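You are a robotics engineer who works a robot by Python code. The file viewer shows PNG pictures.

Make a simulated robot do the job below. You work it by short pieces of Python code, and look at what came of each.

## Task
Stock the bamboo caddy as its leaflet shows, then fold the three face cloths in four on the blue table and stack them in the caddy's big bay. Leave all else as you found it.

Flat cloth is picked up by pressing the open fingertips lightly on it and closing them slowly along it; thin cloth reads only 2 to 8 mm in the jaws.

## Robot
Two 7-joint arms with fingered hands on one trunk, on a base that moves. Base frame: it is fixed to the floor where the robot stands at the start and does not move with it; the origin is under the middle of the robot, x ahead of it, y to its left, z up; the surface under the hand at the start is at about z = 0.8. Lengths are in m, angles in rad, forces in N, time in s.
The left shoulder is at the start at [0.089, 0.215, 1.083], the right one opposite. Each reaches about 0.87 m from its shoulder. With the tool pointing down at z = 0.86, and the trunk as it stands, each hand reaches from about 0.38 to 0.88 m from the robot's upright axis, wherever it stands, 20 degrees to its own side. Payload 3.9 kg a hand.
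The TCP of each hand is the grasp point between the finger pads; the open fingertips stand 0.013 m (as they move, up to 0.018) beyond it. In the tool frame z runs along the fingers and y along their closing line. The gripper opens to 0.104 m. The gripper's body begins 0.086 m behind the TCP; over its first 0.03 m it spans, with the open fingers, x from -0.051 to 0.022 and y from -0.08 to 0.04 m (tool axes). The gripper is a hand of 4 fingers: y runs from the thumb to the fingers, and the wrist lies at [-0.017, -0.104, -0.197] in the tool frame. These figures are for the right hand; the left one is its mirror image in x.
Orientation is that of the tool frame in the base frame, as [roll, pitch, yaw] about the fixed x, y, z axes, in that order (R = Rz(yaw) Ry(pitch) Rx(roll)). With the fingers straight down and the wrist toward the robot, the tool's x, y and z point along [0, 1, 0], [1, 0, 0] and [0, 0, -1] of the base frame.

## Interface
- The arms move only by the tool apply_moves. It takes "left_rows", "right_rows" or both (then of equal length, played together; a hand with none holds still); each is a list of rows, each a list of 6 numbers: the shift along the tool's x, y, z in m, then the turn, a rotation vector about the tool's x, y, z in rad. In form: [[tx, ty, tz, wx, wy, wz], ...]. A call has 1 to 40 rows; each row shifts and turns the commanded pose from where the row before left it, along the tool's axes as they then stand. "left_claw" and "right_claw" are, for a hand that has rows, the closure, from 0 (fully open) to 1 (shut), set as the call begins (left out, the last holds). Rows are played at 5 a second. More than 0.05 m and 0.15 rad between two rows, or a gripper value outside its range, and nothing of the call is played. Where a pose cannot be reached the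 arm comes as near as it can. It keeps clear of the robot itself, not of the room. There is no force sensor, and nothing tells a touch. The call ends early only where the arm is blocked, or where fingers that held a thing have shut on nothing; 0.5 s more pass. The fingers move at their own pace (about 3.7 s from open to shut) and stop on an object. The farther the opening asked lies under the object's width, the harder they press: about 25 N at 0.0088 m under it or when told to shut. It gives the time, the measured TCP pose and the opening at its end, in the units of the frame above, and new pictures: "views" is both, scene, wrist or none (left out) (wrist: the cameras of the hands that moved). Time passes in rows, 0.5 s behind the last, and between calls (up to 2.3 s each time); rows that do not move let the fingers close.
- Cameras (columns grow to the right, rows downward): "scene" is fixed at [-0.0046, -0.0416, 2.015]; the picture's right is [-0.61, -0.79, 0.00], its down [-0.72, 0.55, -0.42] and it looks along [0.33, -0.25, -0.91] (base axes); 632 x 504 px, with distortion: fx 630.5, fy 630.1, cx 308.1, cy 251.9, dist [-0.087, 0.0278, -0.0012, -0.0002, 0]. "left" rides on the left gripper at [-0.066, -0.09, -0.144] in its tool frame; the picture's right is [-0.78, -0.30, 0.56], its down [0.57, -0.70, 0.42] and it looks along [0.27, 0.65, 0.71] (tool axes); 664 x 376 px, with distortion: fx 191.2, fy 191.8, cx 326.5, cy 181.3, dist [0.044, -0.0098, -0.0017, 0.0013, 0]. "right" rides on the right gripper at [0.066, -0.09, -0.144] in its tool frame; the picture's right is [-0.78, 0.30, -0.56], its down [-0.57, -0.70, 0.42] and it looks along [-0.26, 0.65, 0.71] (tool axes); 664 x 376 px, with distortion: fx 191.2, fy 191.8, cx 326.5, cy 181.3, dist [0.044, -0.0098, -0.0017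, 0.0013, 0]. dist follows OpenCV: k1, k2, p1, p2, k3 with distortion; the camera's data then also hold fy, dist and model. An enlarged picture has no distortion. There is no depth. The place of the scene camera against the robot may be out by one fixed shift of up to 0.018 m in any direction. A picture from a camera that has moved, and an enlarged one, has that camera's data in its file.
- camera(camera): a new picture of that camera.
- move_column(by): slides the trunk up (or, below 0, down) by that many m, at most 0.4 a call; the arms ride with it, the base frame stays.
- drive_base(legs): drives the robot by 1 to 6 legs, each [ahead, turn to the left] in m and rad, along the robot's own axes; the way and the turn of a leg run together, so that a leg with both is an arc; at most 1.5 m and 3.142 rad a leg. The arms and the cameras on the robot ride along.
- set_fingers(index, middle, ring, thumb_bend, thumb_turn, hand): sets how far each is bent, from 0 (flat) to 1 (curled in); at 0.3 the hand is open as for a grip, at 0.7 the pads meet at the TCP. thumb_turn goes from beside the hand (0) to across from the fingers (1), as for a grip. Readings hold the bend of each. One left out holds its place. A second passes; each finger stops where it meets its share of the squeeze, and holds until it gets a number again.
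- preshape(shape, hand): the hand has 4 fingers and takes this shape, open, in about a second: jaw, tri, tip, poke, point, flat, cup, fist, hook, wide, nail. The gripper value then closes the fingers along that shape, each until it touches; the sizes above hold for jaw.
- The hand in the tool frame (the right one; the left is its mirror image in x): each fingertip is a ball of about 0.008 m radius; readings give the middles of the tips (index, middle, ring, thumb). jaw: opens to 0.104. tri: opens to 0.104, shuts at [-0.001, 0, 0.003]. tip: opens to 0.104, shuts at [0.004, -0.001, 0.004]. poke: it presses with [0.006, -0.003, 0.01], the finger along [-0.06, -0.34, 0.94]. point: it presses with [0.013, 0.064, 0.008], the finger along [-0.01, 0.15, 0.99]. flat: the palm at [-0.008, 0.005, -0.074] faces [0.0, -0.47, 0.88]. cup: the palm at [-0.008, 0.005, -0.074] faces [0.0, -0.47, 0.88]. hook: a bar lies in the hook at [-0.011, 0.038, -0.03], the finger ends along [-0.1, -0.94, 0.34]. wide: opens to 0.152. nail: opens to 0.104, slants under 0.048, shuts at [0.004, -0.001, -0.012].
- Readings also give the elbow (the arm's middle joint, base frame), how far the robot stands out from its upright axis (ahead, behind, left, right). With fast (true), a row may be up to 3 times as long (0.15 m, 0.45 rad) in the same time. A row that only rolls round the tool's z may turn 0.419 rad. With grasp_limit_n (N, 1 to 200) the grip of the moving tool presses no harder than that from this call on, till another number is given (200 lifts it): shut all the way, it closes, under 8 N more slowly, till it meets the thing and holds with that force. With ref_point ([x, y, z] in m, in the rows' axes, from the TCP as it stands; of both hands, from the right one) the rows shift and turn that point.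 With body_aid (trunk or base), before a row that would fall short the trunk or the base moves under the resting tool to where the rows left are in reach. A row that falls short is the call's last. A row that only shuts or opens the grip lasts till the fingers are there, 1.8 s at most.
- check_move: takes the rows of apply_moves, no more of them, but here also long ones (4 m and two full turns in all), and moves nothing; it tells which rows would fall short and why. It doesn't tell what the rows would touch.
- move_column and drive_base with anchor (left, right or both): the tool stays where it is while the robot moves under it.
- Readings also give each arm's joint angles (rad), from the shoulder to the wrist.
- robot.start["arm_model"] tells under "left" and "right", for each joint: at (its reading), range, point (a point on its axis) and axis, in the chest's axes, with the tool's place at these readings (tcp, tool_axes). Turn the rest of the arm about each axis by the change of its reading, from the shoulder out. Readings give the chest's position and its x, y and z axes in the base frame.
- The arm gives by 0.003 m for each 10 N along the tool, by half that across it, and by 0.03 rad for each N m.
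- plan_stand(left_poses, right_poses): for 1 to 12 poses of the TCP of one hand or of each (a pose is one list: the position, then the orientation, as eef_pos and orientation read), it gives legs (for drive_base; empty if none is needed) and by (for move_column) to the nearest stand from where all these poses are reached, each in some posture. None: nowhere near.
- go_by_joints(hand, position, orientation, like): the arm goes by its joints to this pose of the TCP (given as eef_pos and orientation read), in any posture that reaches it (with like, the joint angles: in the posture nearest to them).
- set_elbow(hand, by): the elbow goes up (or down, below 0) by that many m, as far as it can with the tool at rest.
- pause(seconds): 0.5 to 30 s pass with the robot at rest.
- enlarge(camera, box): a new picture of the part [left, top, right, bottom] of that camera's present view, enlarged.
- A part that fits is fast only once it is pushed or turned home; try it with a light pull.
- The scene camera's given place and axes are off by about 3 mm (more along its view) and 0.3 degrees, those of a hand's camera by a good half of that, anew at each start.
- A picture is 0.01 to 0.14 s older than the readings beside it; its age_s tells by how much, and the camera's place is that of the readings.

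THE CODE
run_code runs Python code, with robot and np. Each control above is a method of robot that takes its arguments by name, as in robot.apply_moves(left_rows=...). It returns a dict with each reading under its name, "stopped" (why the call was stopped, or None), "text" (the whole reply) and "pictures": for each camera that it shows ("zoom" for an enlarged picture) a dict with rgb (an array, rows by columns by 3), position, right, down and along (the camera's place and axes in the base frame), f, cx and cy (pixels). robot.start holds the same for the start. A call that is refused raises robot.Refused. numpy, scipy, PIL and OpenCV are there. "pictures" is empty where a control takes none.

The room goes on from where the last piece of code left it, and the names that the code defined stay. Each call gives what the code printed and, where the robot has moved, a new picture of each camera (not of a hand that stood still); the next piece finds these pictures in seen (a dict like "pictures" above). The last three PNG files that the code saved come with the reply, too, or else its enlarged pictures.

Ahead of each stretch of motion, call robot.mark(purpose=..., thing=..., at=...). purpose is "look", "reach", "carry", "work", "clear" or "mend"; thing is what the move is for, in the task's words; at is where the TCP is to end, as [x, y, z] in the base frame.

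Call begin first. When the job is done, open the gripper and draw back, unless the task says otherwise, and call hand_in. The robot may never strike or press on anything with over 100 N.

Request:
begin()

```text
The code runs in /workdir/runs/start0.
time: 0.0
left_eef_pos: [0.5935, -0.1106, 1.0388]
left_orientation: [-3.138, -0.004, 1.569]
left_gripper_width: 0.1036
left_shape: jaw
left_bend: [0.3, 0.3, 0.3, 0.3, 0.98]
left_fingertips: [[-0.0118, 0.0588, 0.0026], [0.0113, 0.0599, 0.004], [0.0345, 0.0606, 0.0008], [0.0004, -0.0596, 0.0008]]
left_joint angles: [1.899, 0.522, -1.257, 1.185, -1.817, 1.471, -2.068]
left_elbow: [0.36, 0.219, 1.1911]
right_eef_pos: [0.3638, -0.4829, 0.9494]
right_orientation: [-3.14, -0.007, 1.574]
right_gripper_width: 0.1036
right_shape: jaw
right_bend: [0.3, 0.3, 0.3, 0.3, 0.98]
right_fingertips: [[0.0124, 0.0589, 0.0032], [-0.0113, 0.06, 0.004], [-0.0352, 0.0591, -0.0002], [0.0008, -0.0602, 0.0005]]
right_joint angles: [-0.567, 1.026, 1.012, 2.353, 1.408, -1.517, 0.188]
right_elbow: [-0.0352, -0.476, 0.9542]
trunk travel left (down, up): [-0.51, 0.43]
robot x, y, heading: [0.0019, -0.0017, 0.002]
stands out: [0.67, 0.24, 0.3, 0.54]
chest position: [0.0001, -0.0001, 1.0572]
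chest axes: [[1.0, 0.0, -0.0001], [0.0, 1.0, 0.0002], [0.0001, -0.0002, 1.0]]
at 0 s; pictures: scene, right, left
```

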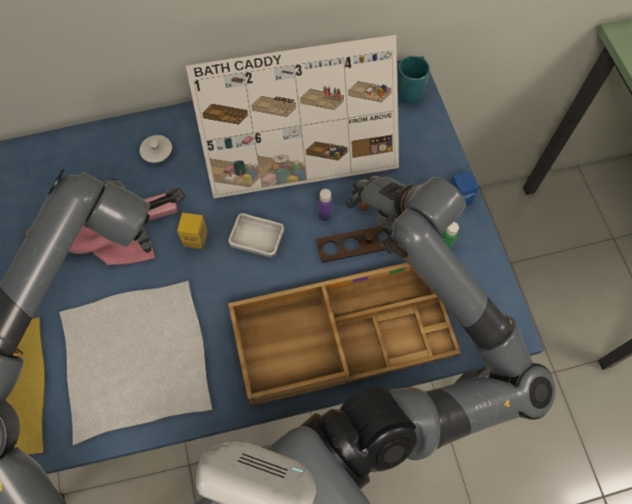

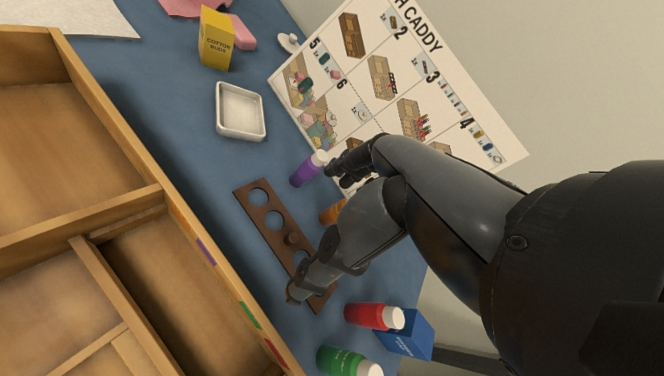

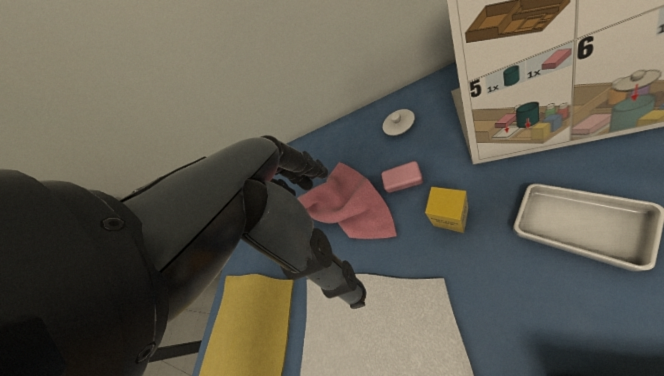

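```python
import numpy as np, cv2
from PIL import Image
print(robot.start.keys())
print(robot.start['arm_model'])
def save(p,name,scale=1):
    im=Image.fromarray(p['rgb'])
    if scale!=1: im=im.resize((int(im.width*scale),int(im.height*scale)),Image.LANCZOS)
    im.save(name)
r=robot.enlarge(camera='scene',box=[180,30,410,200])
print({k:(v if k!='rgb' else v.shape) for k,v in r['pictures']['zoom'].items()})
save(r['pictures']['zoom'],'a.png')
r=robot.enlarge(camera='scene',box=[290,45,400,125])
save(r['pictures']['zoom'],'b.png')
r=robot.enlarge(camera='scene',box=[295,110,405,190])
save(r['pictures']['zoom'],'c.png')
```

```text
dict_keys(['stopped', 'text', 'time', 'left_eef_pos', 'left_orientation', 'left_gripper_width', 'left_shape', 'left_bend', 'left_fingertips', 'left_joint angles', 'left_elbow', 'right_eef_pos', 'right_orientation', 'right_gripper_width', 'right_shape', 'right_bend', 'right_fingertips', 'right_joint angles', 'right_elbow', 'trunk travel left (down, up)', 'robot x, y, heading', 'stands out', 'chest position', 'chest axes', 'pictures', 'arm_model'])
{'left': {'at': [1.89822, 0.52116, -1.25681, 1.18595, -1.81654, 1.47131, -2.06822], 'range': [[-1.15192, 2.96706], [-0.40143, 2.56563], [-2.56563, 2.56563], [0.03491, 2.51327], [-2.86234, 2.86234], [-2.00713, 2.00713], [-3.00197, 3.00197]], 'point': [[0.0699, 0.1537, 0.0001], [0.0893, 0.2152, 0.026], [0.1694, 0.2254, 0.0576], [0.3594, 0.2194, 0.1335], [0.4315, 0.1382, 0.1647], [0.4896, -0.094, 0.1789], [0.5226, -0.0939, 0.1348]], 'axis': [[0.0, -0.9554, -0.2954], [-0.3217, -0.2797, 0.9046], [-0.9238, -0.1169, -0.3646], [0.3701, -0.0284, -0.9286], [-0.4379, 0.8762, -0.2013], [0.7047, 0.4735, 0.5284], [-0.599, -0.002, 0.8007]], 'slides': [False, False, False, False, False, False, False], 'tcp': [0.5933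, -0.1103, -0.0181], 'tool_axes': [[0.0021, 1.0, 0.004], [1.0, -0.0021, -0.0035], [-0.0035, 0.004, -1.0]]}, 'right': {'at': [-0.56723, 1.0259, 1.01177, 2.35201, 1.40831, -1.51739, 0.18919], 'range': [[-1.15192, 2.96706], [-0.40143, 2.56563], [-2.56563, 2.56563], [0.03491, 2.51327], [-2.86234, 2.86234], [-2.00713, 2.00713], [-3.00197, 3.00197]], 'point': [[0.0699, -0.1534, 0.0001], [0.0588, -0.2219, 0.0032], [0.024, -0.2931, -0.0321], [-0.035, -0.4756, -0.1033], [0.0611, -0.484, -0.0444], [0.2595, -0.501, 0.0892], [0.2926, -0.5006, 0.0452]], 'axis': [[0.0, -0.9553, 0.2957], [-0.8434, 0.1589, 0.5132], [-0.4018, -0.8207, -0.4062], [-0.5259, -0.1564, 0.8361], [0.8152, 0.1876, 0.5479], [0.1543, -0.9822, 0.1068], [0.6009, 0.0075, -0.7993]], 'slides': [False, False, False, False, False, False, False], 'tcp': [0.3637, -0.4825, -0.1074], 'tool_axes': [[-0.004, 1.0, 0.0063], [1.0, 0.0041, -0.0011], [-0.0012, 0.0063, -1.0]]}}
{'position': array([-0.0046, -0.0416,  2.015 ]), 'right': array([-0.6074, -0.7944,  0.    ]), 'down': array([-0.7212,  0.5515, -0.4192]), 'along': array([ 0.333 , -0.2546, -0.9079]), 'f': 1710.9, 'cx': 352.0, 'cy': 627.6, 'age_s': 0.041, 'rgb': (504, 632, 3)}
at 0 s; pictures: a.png, b.png, c.png
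```

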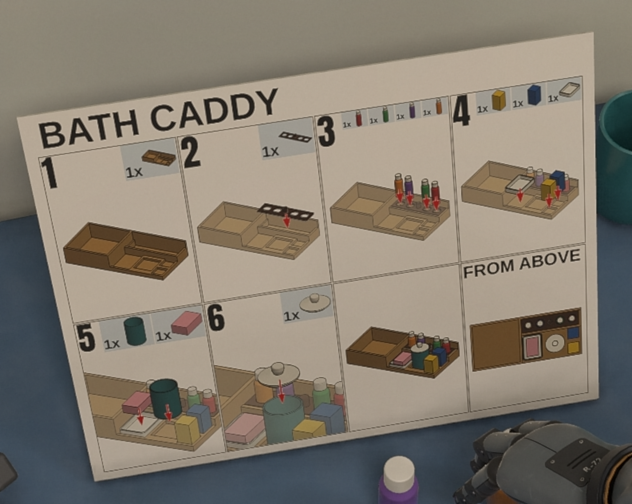

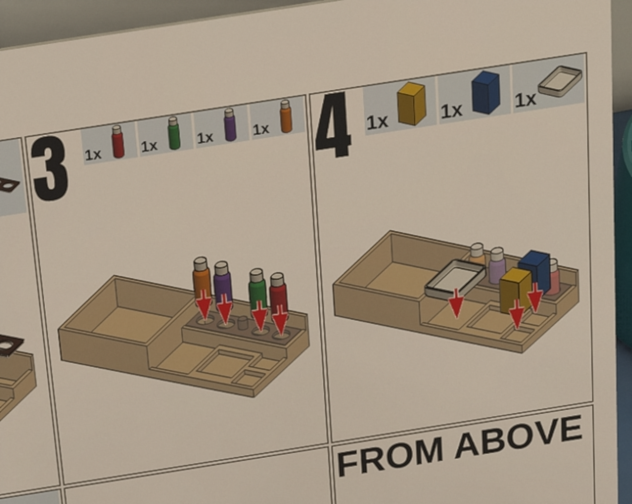

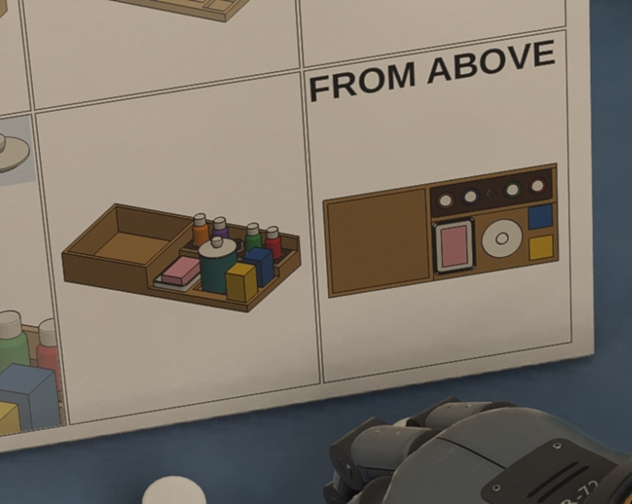

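```python
Z={}
def zoom(cam,box,name,scale=1.5):
    r=robot.enlarge(camera=cam,box=box)
    p=r['pictures']['zoom']; Z[name]=p
    save(p,name+'.png',scale)
    return p
zoom('scene',[190,60,300,140],'a')
zoom('scene',[200,120,310,200],'b')
zoom('scene',[220,230,470,420],'c');
```

```text
at 0 s; pictures: a.png, b.png, c.png
```

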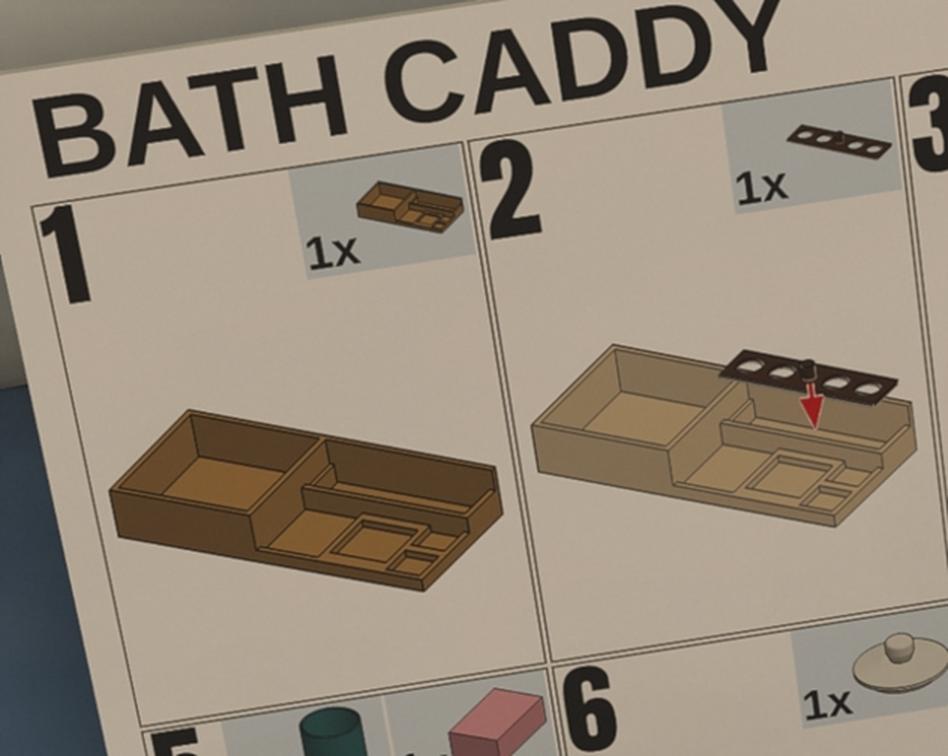

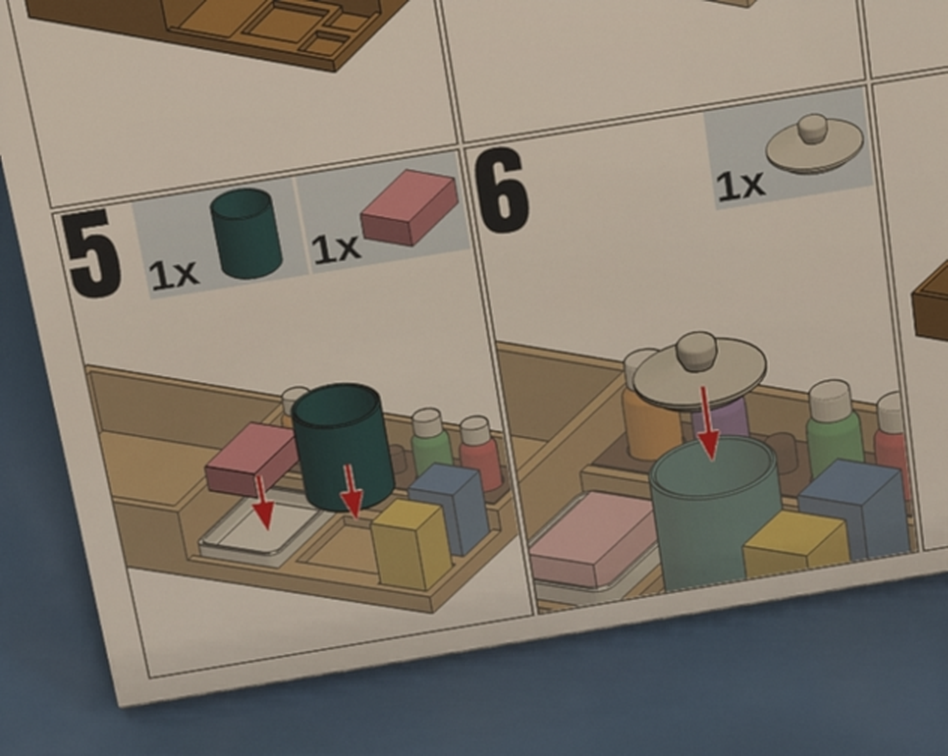

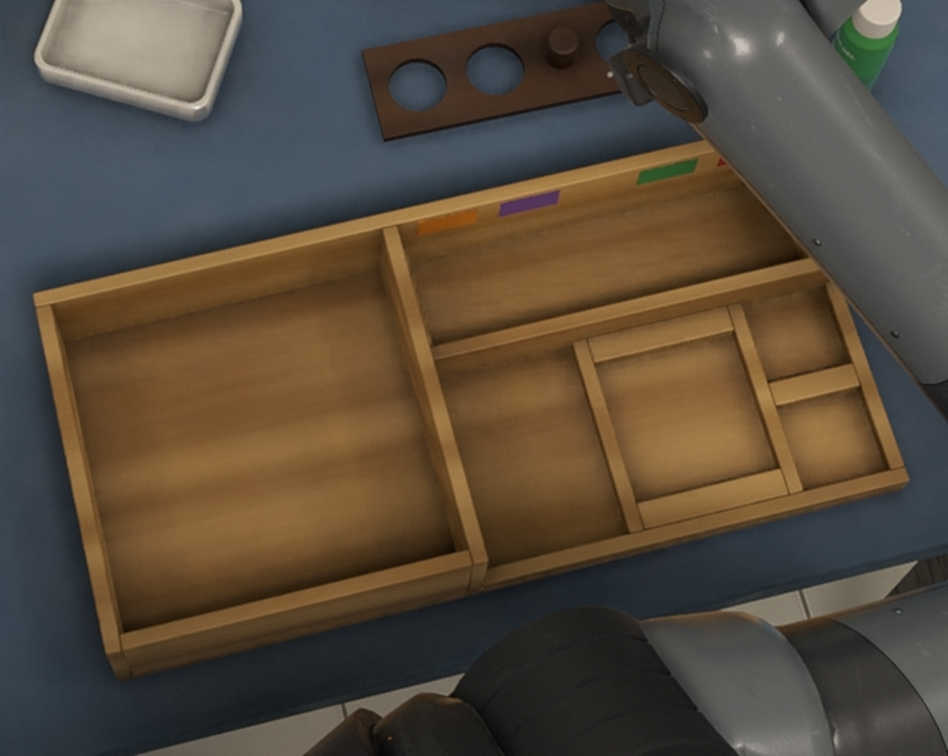

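```python
zoom('scene',[305,160,495,300],'d')
zoom('scene',[120,120,300,280],'e')
zoom('scene',[0,200,240,480],'f');
```

```text
at 0 s; pictures: d.png, e.png, f.png
```

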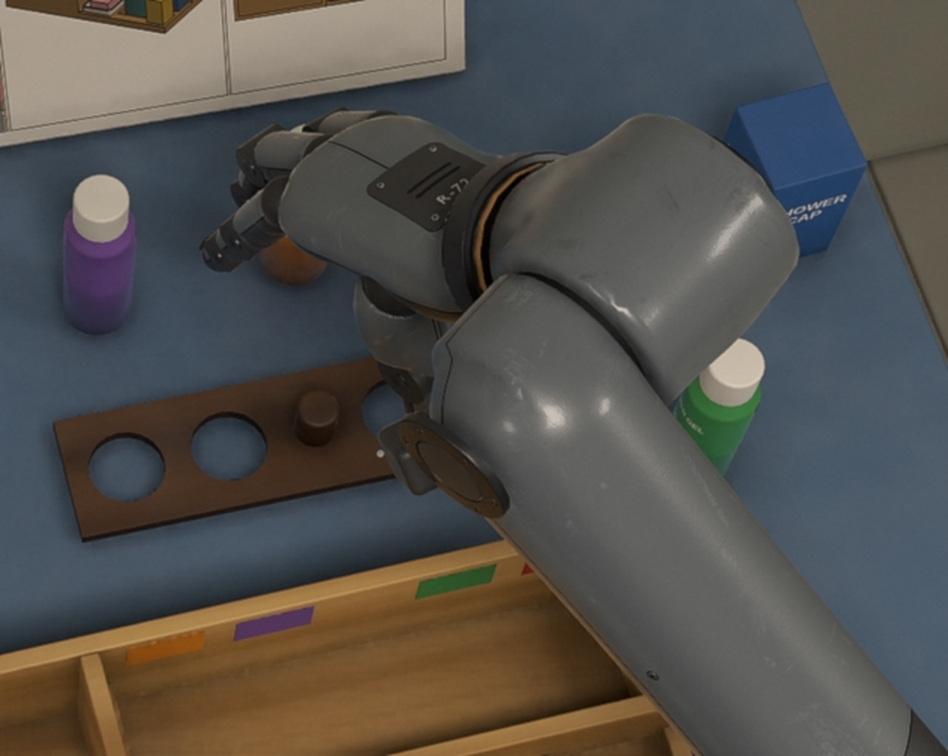

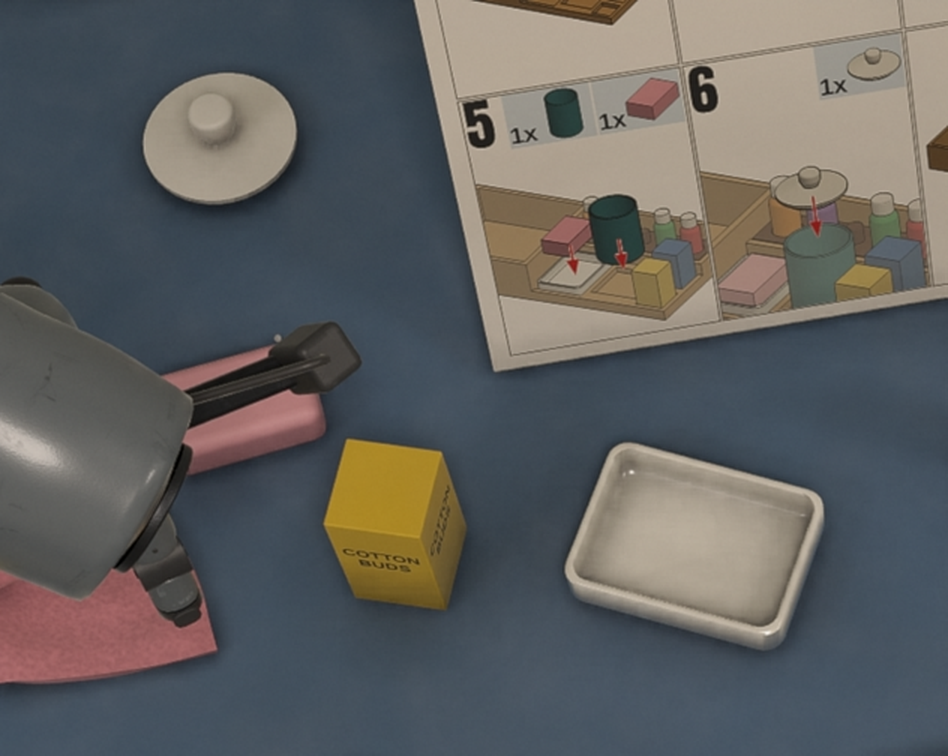

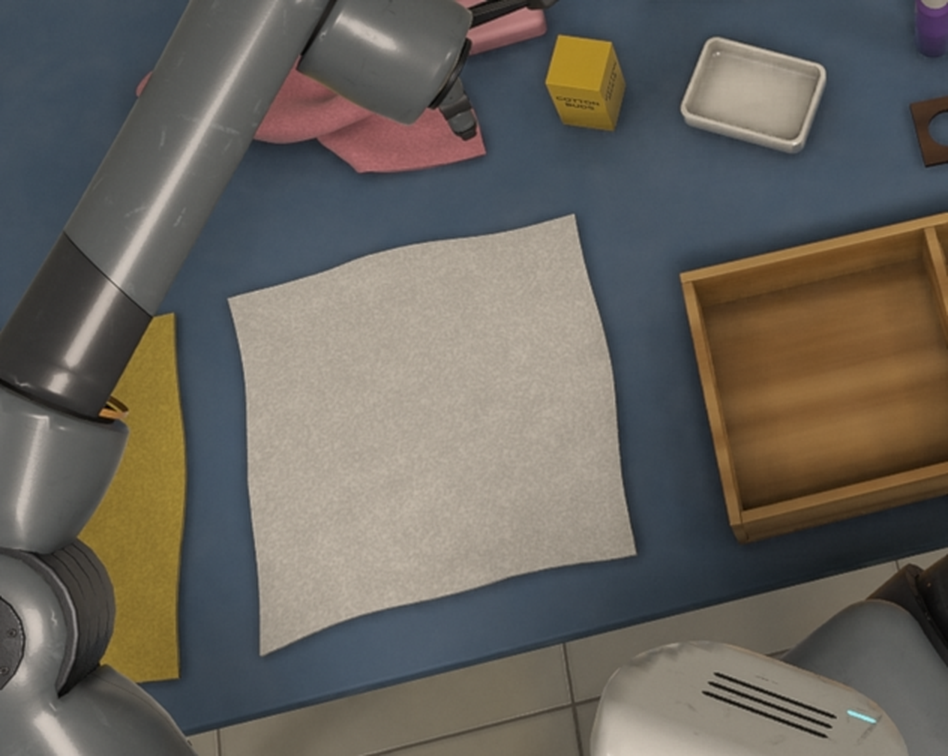

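```python
from scipy.spatial.transform import Rotation as Rot
np.set_printoptions(precision=4,suppress=True,linewidth=150)
P0=robot.start['pictures']
for k,p in P0.items(): print(k,{a:(b if a!='rgb' else b.shape) for a,b in p.items()})
def Kof(p):
    return np.array([[p['f'],0,p['cx']],[0,p.get('fy',p['f']),p['cy']],[0,0,1.]]), np.array(p.get('dist',[0,0,0,0,0]),float)
def Rof(p): return np.array([p['right'],p['down'],p['along']],float)
def ray(p,uv,s=1):
    K,d=Kof(p)
    uv=(np.array(uv,float)+0.5)/s-0.5
    n=cv2.undistortPointsIter(uv.reshape(1,1,2),K,d,None,None,(cv2.TERM_CRITERIA_COUNT|cv2.TERM_CRITERIA_EPS,100,1e-9)).ravel()
    v=Rof(p).T@np.array([n[0],n[1],1]); return np.array(p['position'],float),v/np.linalg.norm(v)
def onz(p,uv,z,s=1):
    o,v=ray(p,uv,s); return o+v*(z-o[2])/v[2]
def proj(p,X,s=1):
    K,d=Kof(p); X=np.atleast_2d(np.array(X,float))
    c=(X-np.array(p['position']))@Rof(p).T
    x=c[:,0]/c[:,2]; y=c[:,1]/c[:,2]; r2=x*x+y*y
    k=1+d[0]*r2+d[1]*r2*r2+d[4]*r2**3
    xd=x*k+2*d[2]*x*y+d[3]*(r2+2*x*x); yd=y*k+d[2]*(r2+2*y*y)+2*d[3]*x*y
    u=np.stack([K[0,0]*xd+K[0,2],K[1,1]*yd+K[1,2]],1)
    u[c[:,2]<=0]=-1e4
    return (u+0.5)*s-0.5
def tri(obs):
    A=np.zeros((3,3));b=np.zeros(3);rs=[]
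    for ob in obs:
        o,v=ray(*ob); M=np.eye(3)-np.outer(v,v); A+=M;b+=M@o; rs.append((o,M))
    X=np.linalg.solve(A,b)
    return X,[round(float(np.linalg.norm(M@(X-o))),4) for o,M in rs]
zoom('right',[190,0,330,160],'ra')
zoom('right',[200,130,450,376],'rb')
zoom('left',[280,80,664,376],'la');
```

```text
scene {'position': array([-0.0046, -0.0416,  2.015 ]), 'right': array([-0.6074, -0.7944,  0.    ]), 'down': array([-0.7212,  0.5515, -0.4192]), 'along': array([ 0.333 , -0.2546, -0.9079]), 'f': 630.5, 'cx': 308.1, 'cy': 251.9, 'fy': 630.1, 'dist': array([-0.087 ,  0.0278, -0.0012, -0.0002,  0.    ]), 'model': 'radial', 'age_s': 0.041, 'rgb': (504, 632, 3)}
right {'position': array([ 0.2734, -0.4186,  1.0945]), 'right': array([ 0.2995, -0.7783,  0.5519]), 'down': array([-0.7009, -0.5719, -0.4262]), 'along': array([ 0.6474, -0.2591, -0.7168]), 'f': 191.2, 'cx': 326.5, 'cy': 181.3, 'fy': 191.8, 'dist': array([ 0.044 , -0.0098, -0.0017,  0.0013,  0.    ]), 'model': 'radial', 'age_s': 0.048, 'rgb': (376, 664, 3)}
left {'position': array([ 0.5028, -0.1775,  1.1837]), 'right': array([-0.3016, -0.7727, -0.5586]), 'down': array([-0.7012,  0.5767, -0.4192]), 'along': array([ 0.6461,  0.2652, -0.7158]), 'f': 191.2, 'cx': 326.5, 'cy': 181.3, 'fy': 191.8, 'dist': array([ 0.044 , -0.0098, -0.0017,  0.0013,  0.    ]), 'model': 'radial', 'age_s': 0.037, 'rgb': (376, 664, 3)}
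at 0 s; pictures: ra.png, rb.png, la.png
```

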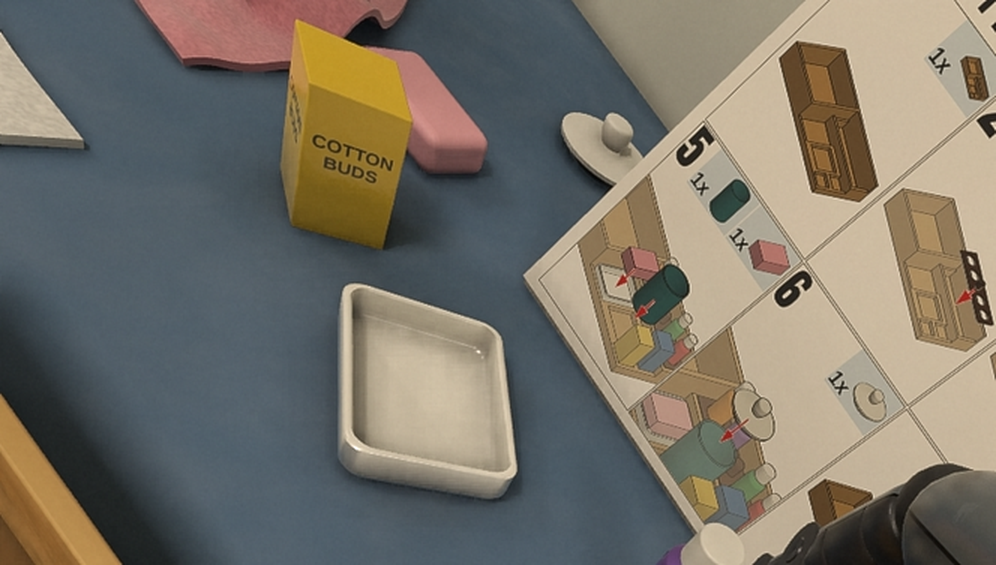

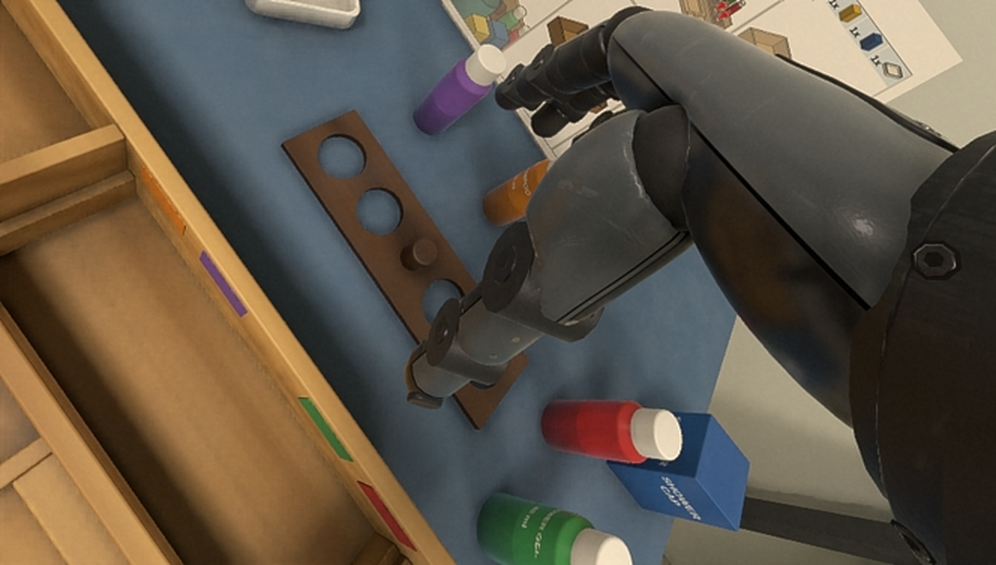

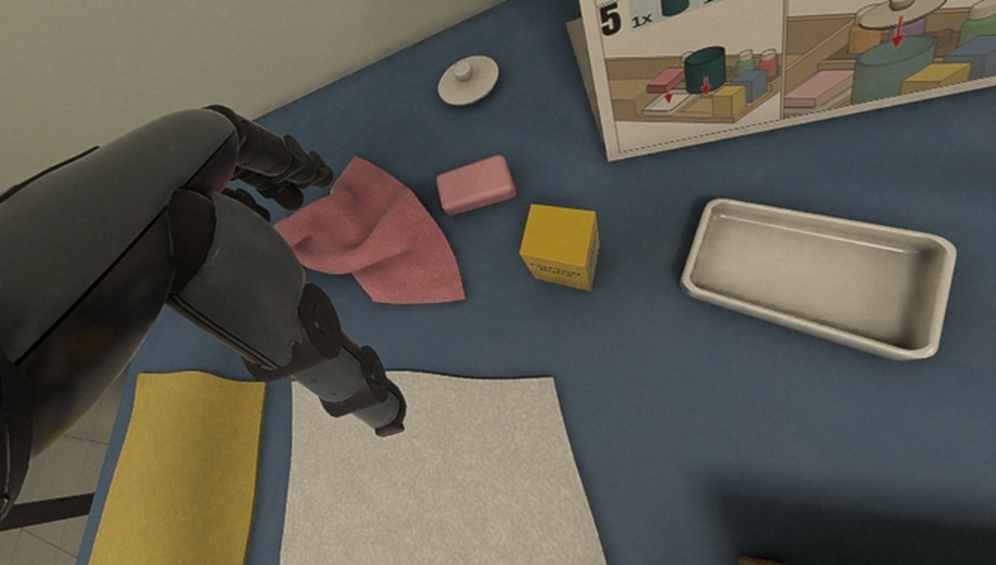

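```python
S=1.5
pts={
'ybox1':{'e':(346,439),'la':(531,204),'ra':(398,62)},
'ybox2':{'e':(442,451),'la':(596,209),'ra':(412,121)},
'ybox3':{'e':(420,538),'la':(590,262),'ra':(307,83)},
'ybox4':{'e':(324,525),'la':(519,254),'ra':(296,19)},
'ybox3b':{'e':(445,609),'la':(591,291),'ra':(293,227)},
'wc':{'f':(575,214),'la':(553,377),'ra':(84,141)},
'leaf':{'e':(494,370),'la':(608,160),'ra':(524,275)},
'pinkc':{'e':(217,651),'la':(465,298),'ra':(183,61)},
'lidk':{'e':(210,115),'la':(462,68),'ra':(620,124)},
}
for k,d in pts.items():
    o=[(Z[n],uv,S) for n,uv in d.items()]
    print(k,tri(o),'| hands only',tri(o[1:]))
for a,b in [((54,422),(355,110)),((83,538),(282,145)),((127,466),(342,157)),((229,445),(379,210)),((318,408),(424,252)),((101,197),(490,62))]:
    print(tri([(Z['d'],a,S),(Z['rb'],b,S)]))
```

```text
ybox1 (array([ 0.6423, -0.2145,  0.8765]), [0.0054, 0.0037, 0.0027]) | hands only (array([ 0.6401, -0.2179,  0.8795]), [0.0005, 0.0005])
ybox2 (array([ 0.6111, -0.2443,  0.8778]), [0.0053, 0.0042, 0.0013]) | hands only (array([ 0.6097, -0.2473,  0.8801]), [0.0009, 0.0009])
ybox3 (array([ 0.5815, -0.2147,  0.8775]), [0.0066, 0.0063, 0.0006]) | hands only (array([ 0.5795, -0.219 ,  0.8811]), [0.0021, 0.0021])
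ybox4 (array([ 0.613 , -0.1837,  0.8761]), [0.005, 0.0035, 0.0028]) | hands only (array([ 0.6111, -0.1873,  0.8795]), [0.0005, 0.0005])
ybox3b (array([ 0.5824, -0.2132,  0.803 ]), [0.005, 0.0037, 0.0023]) | hands only (array([ 0.5806, -0.2165,  0.8067]), [0.0003, 0.0003])
wc (array([ 0.5392, -0.1478,  0.8066]), [0.0047, 0.0036, 0.0028]) | hands only (array([ 0.5381, -0.1518,  0.8114]), [0.0002, 0.0002])
leaf (array([ 0.6682, -0.2985,  0.81  ]), [0.0046, 0.0031, 0.0016]) | hands only (array([ 0.6668, -0.3008,  0.8119]), [0.0003, 0.0003])
pinkc (array([ 0.6278, -0.1195,  0.8045]), [0.0048, 0.004, 0.0027]) | hands only (array([ 0.6251, -0.1242,  0.81  ]), [0.0002, 0.0002])
lidk (array([ 0.8531, -0.2645,  0.8357]), [0.0059, 0.0046, 0.0016]) | hands only (array([ 0.8485, -0.2677,  0.8391]), [0.0006, 0.0006])
(array([ 0.4558, -0.4148,  0.8047]), [0.0023, 0.0023])
(array([ 0.407 , -0.392 ,  0.7986]), [0.0018, 0.0018])
(array([ 0.4206, -0.4269,  0.8027]), [0.0017, 0.0017])
(array([ 0.3995, -0.4659,  0.8088]), [0.0016, 0.0016])
(array([ 0.3831, -0.5001,  0.8286]), [0.0015, 0.0015])
(array([ 0.4918, -0.4668,  0.8912]), [0.0012, 0.0012])
at 0 s; pictures: none, as the robot has not moved
```

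```python
from scipy.optimize import least_squares
pts.update({'r1':{'d':(54,422),'rb':(355,110)},'r2':{'d':(83,538),'rb':(282,145)},'r3':{'d':(127,466),'rb':(342,157)},'r4':{'d':(229,445),'rb':(379,210)},'r5':{'d':(318,408),'rb':(424,252)},'pb':{'d':(101,197),'rb':(490,62)}})
def adj(p,dt,dr=(0,0,0)):
    q=dict(p); R=Rot.from_rotvec(dr).as_matrix()
    q['position']=np.array(p['position'])+dt
    for k in('right','down','along'): q[k]=R@np.array(p[k])
    return q
camof=lambda n:{'r':1,'l':2}.get(n[0],0) if len(n)>1 else 0
names=list(pts)
X0=np.array([tri([(Z[n],uv,S) for n,uv in pts[k].items()])[0] for k in names])
def res(x):
    c=x[:18].reshape(3,6); X=x[18:].reshape(-1,3); r=[]
    for k,Xk in zip(names,X):
        for n,uv in pts[k].items():
            i=camof(n); o,v=ray(adj(Z[n],c[i,:3],c[i,3:]),uv,S)
            r+=list(np.cross(v,Xk-o)/0.0006)
    r+=list(c[0,:3]/0.01)+list(c[0,3:]/0.004)
    for i in(1,2): r+=list(c[i,:3]/0.003)+list(c[i,3:]/0.005)
    return np.array(r)
sol=least_squares(res,np.r_[np.zeros(18),X0.ravel()],loss='soft_l1')
C=sol.x[:18].reshape(3,6);print(C)
for k,X in zip(names,sol.x[18:].reshape(-1,3)): print(k,X)
SC=C[0].copy()
def sc(p): return adj(p,SC[:3],SC[3:])
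```

```text
[[ 0.0053 -0.0064 -0.0065  0.0014 -0.0006 -0.0045]
 [-0.0014 -0.0014  0.0013 -0.0012  0.0005  0.0025]
 [ 0.0009  0.0021 -0.0007 -0.0007 -0.0008  0.002 ]]
ybox1 [ 0.6422 -0.2159  0.8777]
ybox2 [ 0.6116 -0.2456  0.8781]
ybox3 [ 0.5824 -0.215   0.8775]
ybox4 [ 0.6126 -0.1854  0.8779]
ybox3b [ 0.5829 -0.2147  0.8038]
wc [ 0.5392 -0.1498  0.8088]
leaf [ 0.6695 -0.3     0.8093]
pinkc [ 0.6266 -0.1219  0.8077]
lidk [ 0.8523 -0.2659  0.8368]
r1 [ 0.4547 -0.4172  0.808 ]
r2 [ 0.4053 -0.3942  0.8043]
r3 [ 0.4193 -0.429   0.807 ]
r4 [ 0.3988 -0.4678  0.8122]
r5 [ 0.3853 -0.5046  0.8239]
pb [ 0.4921 -0.4696  0.8918]
at 0 s; pictures: none, as the robot has not moved
```

```python
from PIL import ImageDraw
def topview(p,z,xr,yr,res=0.001,grid=0.05,name=None,marks=()):
    # image: up = +x, left = +y
    xs=np.arange(xr[1],xr[0],-res); ys=np.arange(yr[1],yr[0],-res)
    XX,YY=np.meshgrid(xs,ys,indexing='ij')
    u=proj(p,np.stack([XX.ravel(),YY.ravel(),np.full(XX.size,z)],1)).reshape(*XX.shape,2).astype(np.float32)
    im=cv2.remap(p['rgb'],u[...,0],u[...,1],cv2.INTER_CUBIC)
    raw=im.copy()
    I=Image.fromarray(im).convert('RGBA'); O=Image.new('RGBA',I.size,(0,0,0,0)); D=ImageDraw.Draw(O)
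    if grid:
        for x in np.arange(np.ceil(xr[0]/grid)*grid,xr[1],grid):
            r=(xr[1]-x)/res; D.line([(0,r),(I.width,r)],fill=(255,255,255,60)); D.text((2,r),'%.2f'%x,fill=(255,255,0,255))
        for y in np.arange(np.ceil(yr[0]/grid)*grid,yr[1],grid):
            c=(yr[1]-y)/res; D.line([(c,0),(c,I.height)],fill=(255,255,255,60)); D.text((c+2,2),'%.2f'%y,fill=(255,255,0,255))
    for m in marks:
        r=(xr[1]-m[0])/res;c=(yr[1]-m[1])/res; D.ellipse([c-2,r-2,c+2,r+2],fill=(255,0,0,255))
    I=Image.alpha_composite(I,O).convert('RGB')
    if name: I.save(name)
    return raw
topview(sc(P0['scene']),0.804,(0.0,1.1),(-0.95,0.45),0.0012,0.1,'top.png')
zoom('scene',[380,40,480,120],'g')
topview(P0['left'],0.804,(0.3,1.1),(-0.4,0.6),0.001,0.1,'top2.png');
```

```text
at 0 s; pictures: top.png, g.png, top2.png
```

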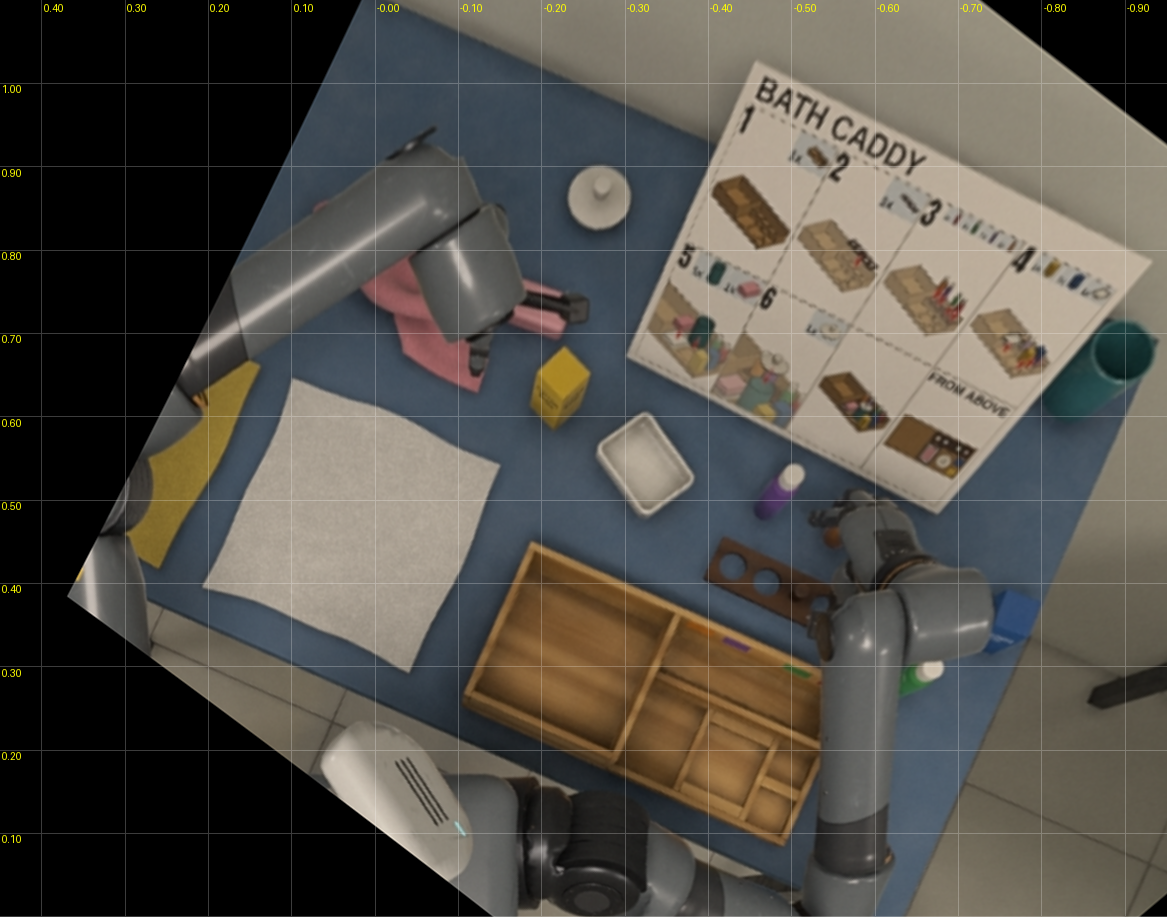

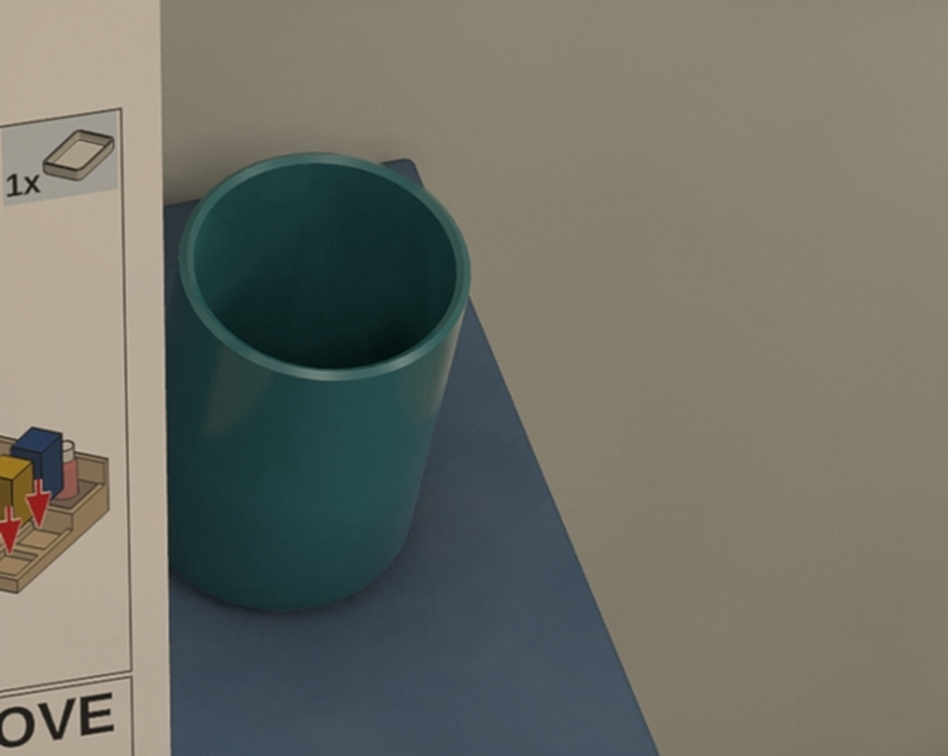

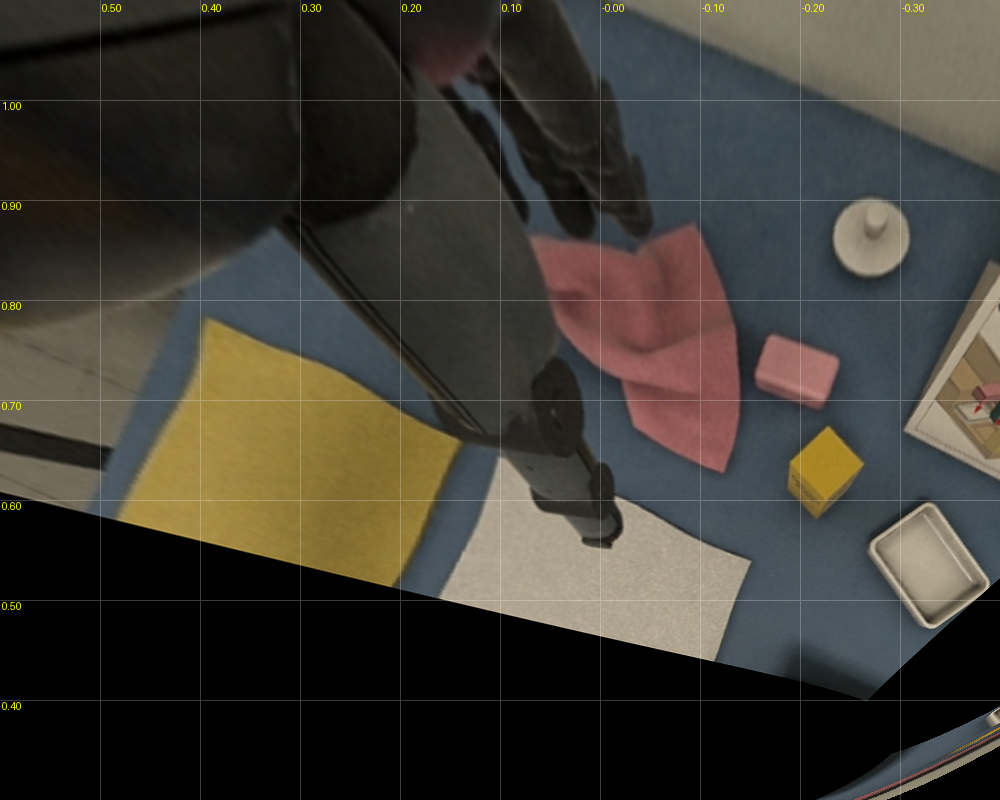

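```python
zoom('scene',[315,255,425,345],'h')
zoom('scene',[360,285,470,375],'i')
zoom('right',[0,150,260,376],'rc');
```

```text
at 0 s; pictures: h.png, i.png, rc.png
```

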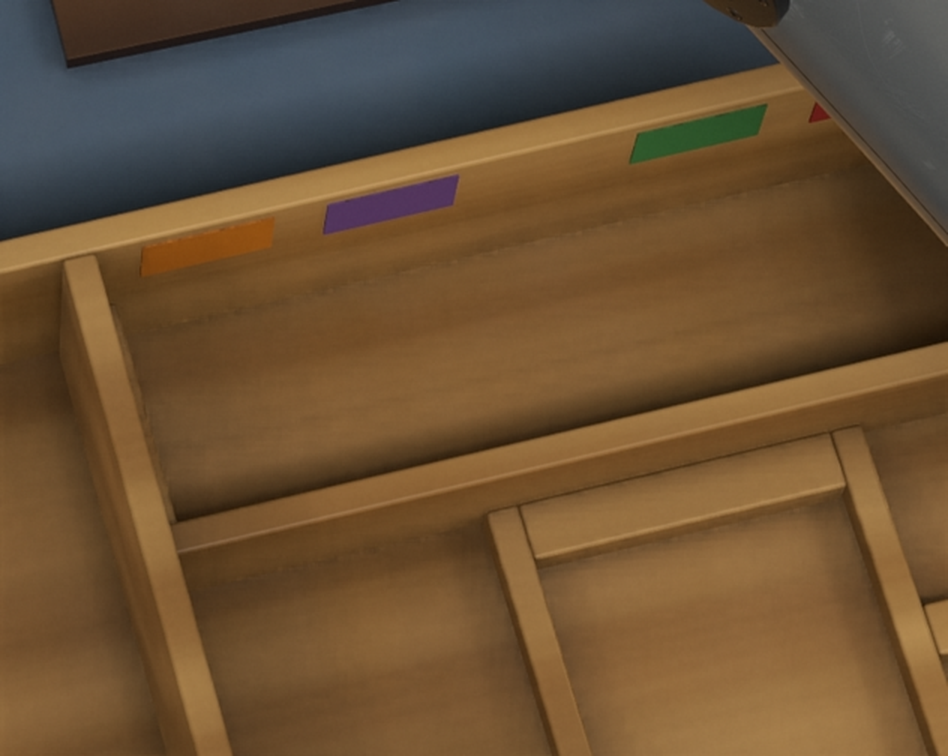

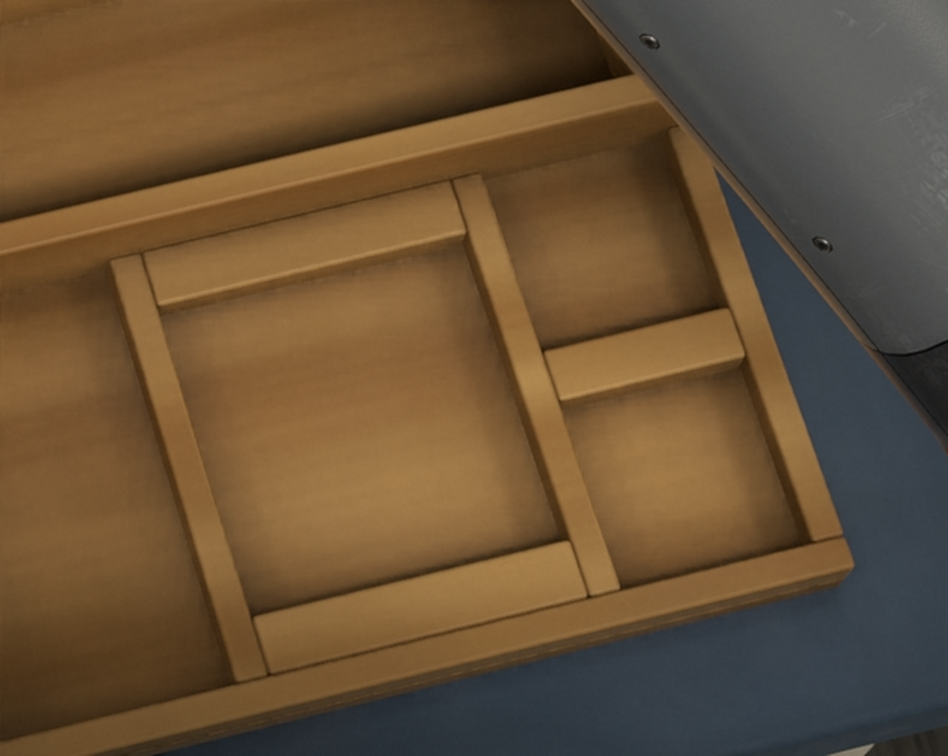

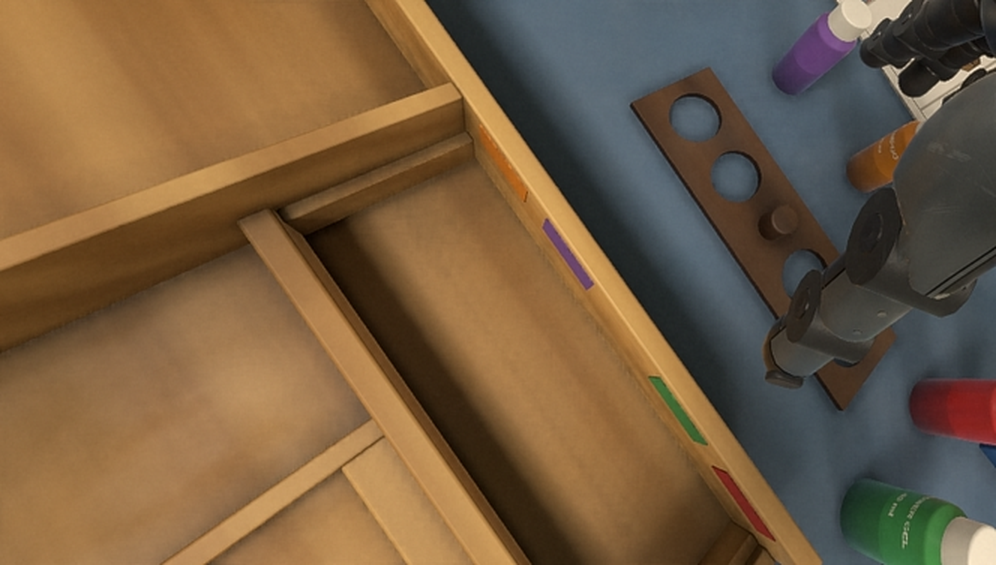

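```python
pts.update({
'div1':{'h':(64,261),'rc':(449,82)},'div2':{'h':(96,255),'rc':(463,97)},
'mid1':{'h':(171,523),'rc':(269,208)},'mid2':{'h':(177,553),'rc':(237,221)},
'low1':{'h':(488,512),'rc':(374,420)},'low2':{'h':(519,506),'rc':(384,435)},'low3':{'h':(534,559),'rc':(342,466)},
'pl1':{'h':(327,205),'rc':(548,218)},'pl2':{'h':(458,175),'rc':(593,284)},'pl3':{'h':(456,206),'rc':(587,289)},'pl4':{'h':(324,234),'rc':(543,225)},
'gl1':{'h':(634,133),'rc':(659,376)},'gl2':{'h':(767,104),'rc':(706,443)},'gl3':{'h':(761,135),'rc':(695,442)},'gl4':{'h':(630,164),'rc':(649,376)},
})
pts['r1']['rc']=(708,66); pts['r2']['rc']=(630,103); pts['r2']['h']=(67,61)
names=list(pts)
X0=np.array([tri([(Z[n],uv,S) for n,uv in pts[k].items()])[0] for k in names])
sol=least_squares(res,np.r_[np.zeros(18),X0.ravel()],loss='soft_l1')
C=sol.x[:18].reshape(3,6);print(C)
XX=dict(zip(names,sol.x[18:].reshape(-1,3)))
for k in names: print(k,XX[k])
SC=C[0].copy()
c=sc(Z['c'])
for uv in [(34,294),(706,141)]: print(onz(c,uv,0.86,S))
for uv in [(487,578),(909,478)]: print(onz(c,uv,0.822,S))
# vertical edges
def vheight(p,top,bot,zb,s=S):
    B=onz(p,bot,zb,s); o,v=ray(p,top,s); t=np.dot(B[:2]-o[:2],v[:2])/np.dot(v[:2],v[:2]); return B,o+t*v
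print(vheight(c,(107,657),(118,677),0.804))
print(vheight(sc(Z['i']),(854,567),(842,584),0.804))
```

```text
[[ 0.0102 -0.0079 -0.0074  0.0015  0.0021 -0.0042]
 [-0.0014 -0.0009  0.0006 -0.0014 -0.0041  0.0031]
 [ 0.0007  0.0017 -0.0001 -0.0013 -0.0011  0.0016]]
ybox1 [ 0.6414 -0.2164  0.8798]
ybox2 [ 0.611  -0.2459  0.8801]
ybox3 [ 0.582  -0.2155  0.8793]
ybox4 [ 0.612  -0.186   0.8799]
ybox3b [ 0.5823 -0.2153  0.8061]
wc [ 0.539  -0.1506  0.8108]
leaf [ 0.6683 -0.3     0.8121]
pinkc [ 0.6259 -0.1228  0.8101]
lidk [ 0.8494 -0.266   0.8404]
r1 [ 0.4538 -0.4162  0.8126]
r2 [ 0.4051 -0.3935  0.8083]
r3 [ 0.4192 -0.4285  0.8101]
r4 [ 0.3984 -0.4668  0.8164]
r5 [ 0.3848 -0.5029  0.8287]
pb [ 0.4927 -0.4692  0.8926]
div1 [ 0.3444 -0.3432  0.872 ]
div2 [ 0.3419 -0.3503  0.871 ]
mid1 [ 0.2868 -0.3293  0.8456]
mid2 [ 0.2804 -0.3261  0.8448]
low1 [ 0.2475 -0.3968  0.8215]
low2 [ 0.2444 -0.4031  0.8226]
low3 [ 0.2333 -0.3986  0.818 ]
pl1 [ 0.3203 -0.4025  0.8647]
pl2 [ 0.307  -0.4312  0.8661]
pl3 [ 0.3065 -0.4315  0.8485]
pl4 [ 0.3196 -0.4018  0.85  ]
gl1 [ 0.2899 -0.4716  0.8651]
gl2 [ 0.2769 -0.5013  0.864 ]
gl3 [ 0.2763 -0.5031  0.8445]
gl4 [ 0.2898 -0.4728  0.8445]
[ 0.4295 -0.1819  0.86  ]
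[ 0.2828 -0.5128  0.86  ]
[ 0.1785 -0.2809  0.822 ]
[ 0.0862 -0.4854  0.822 ]
(array([ 0.2558, -0.1055,  0.804 ]), array([ 0.256 , -0.1045,  0.856 ]))
(array([ 0.085, -0.486,  0.804]), array([ 0.0853, -0.4859,  0.818 ]))
at 0 s; pictures: none, as the robot has not moved
```

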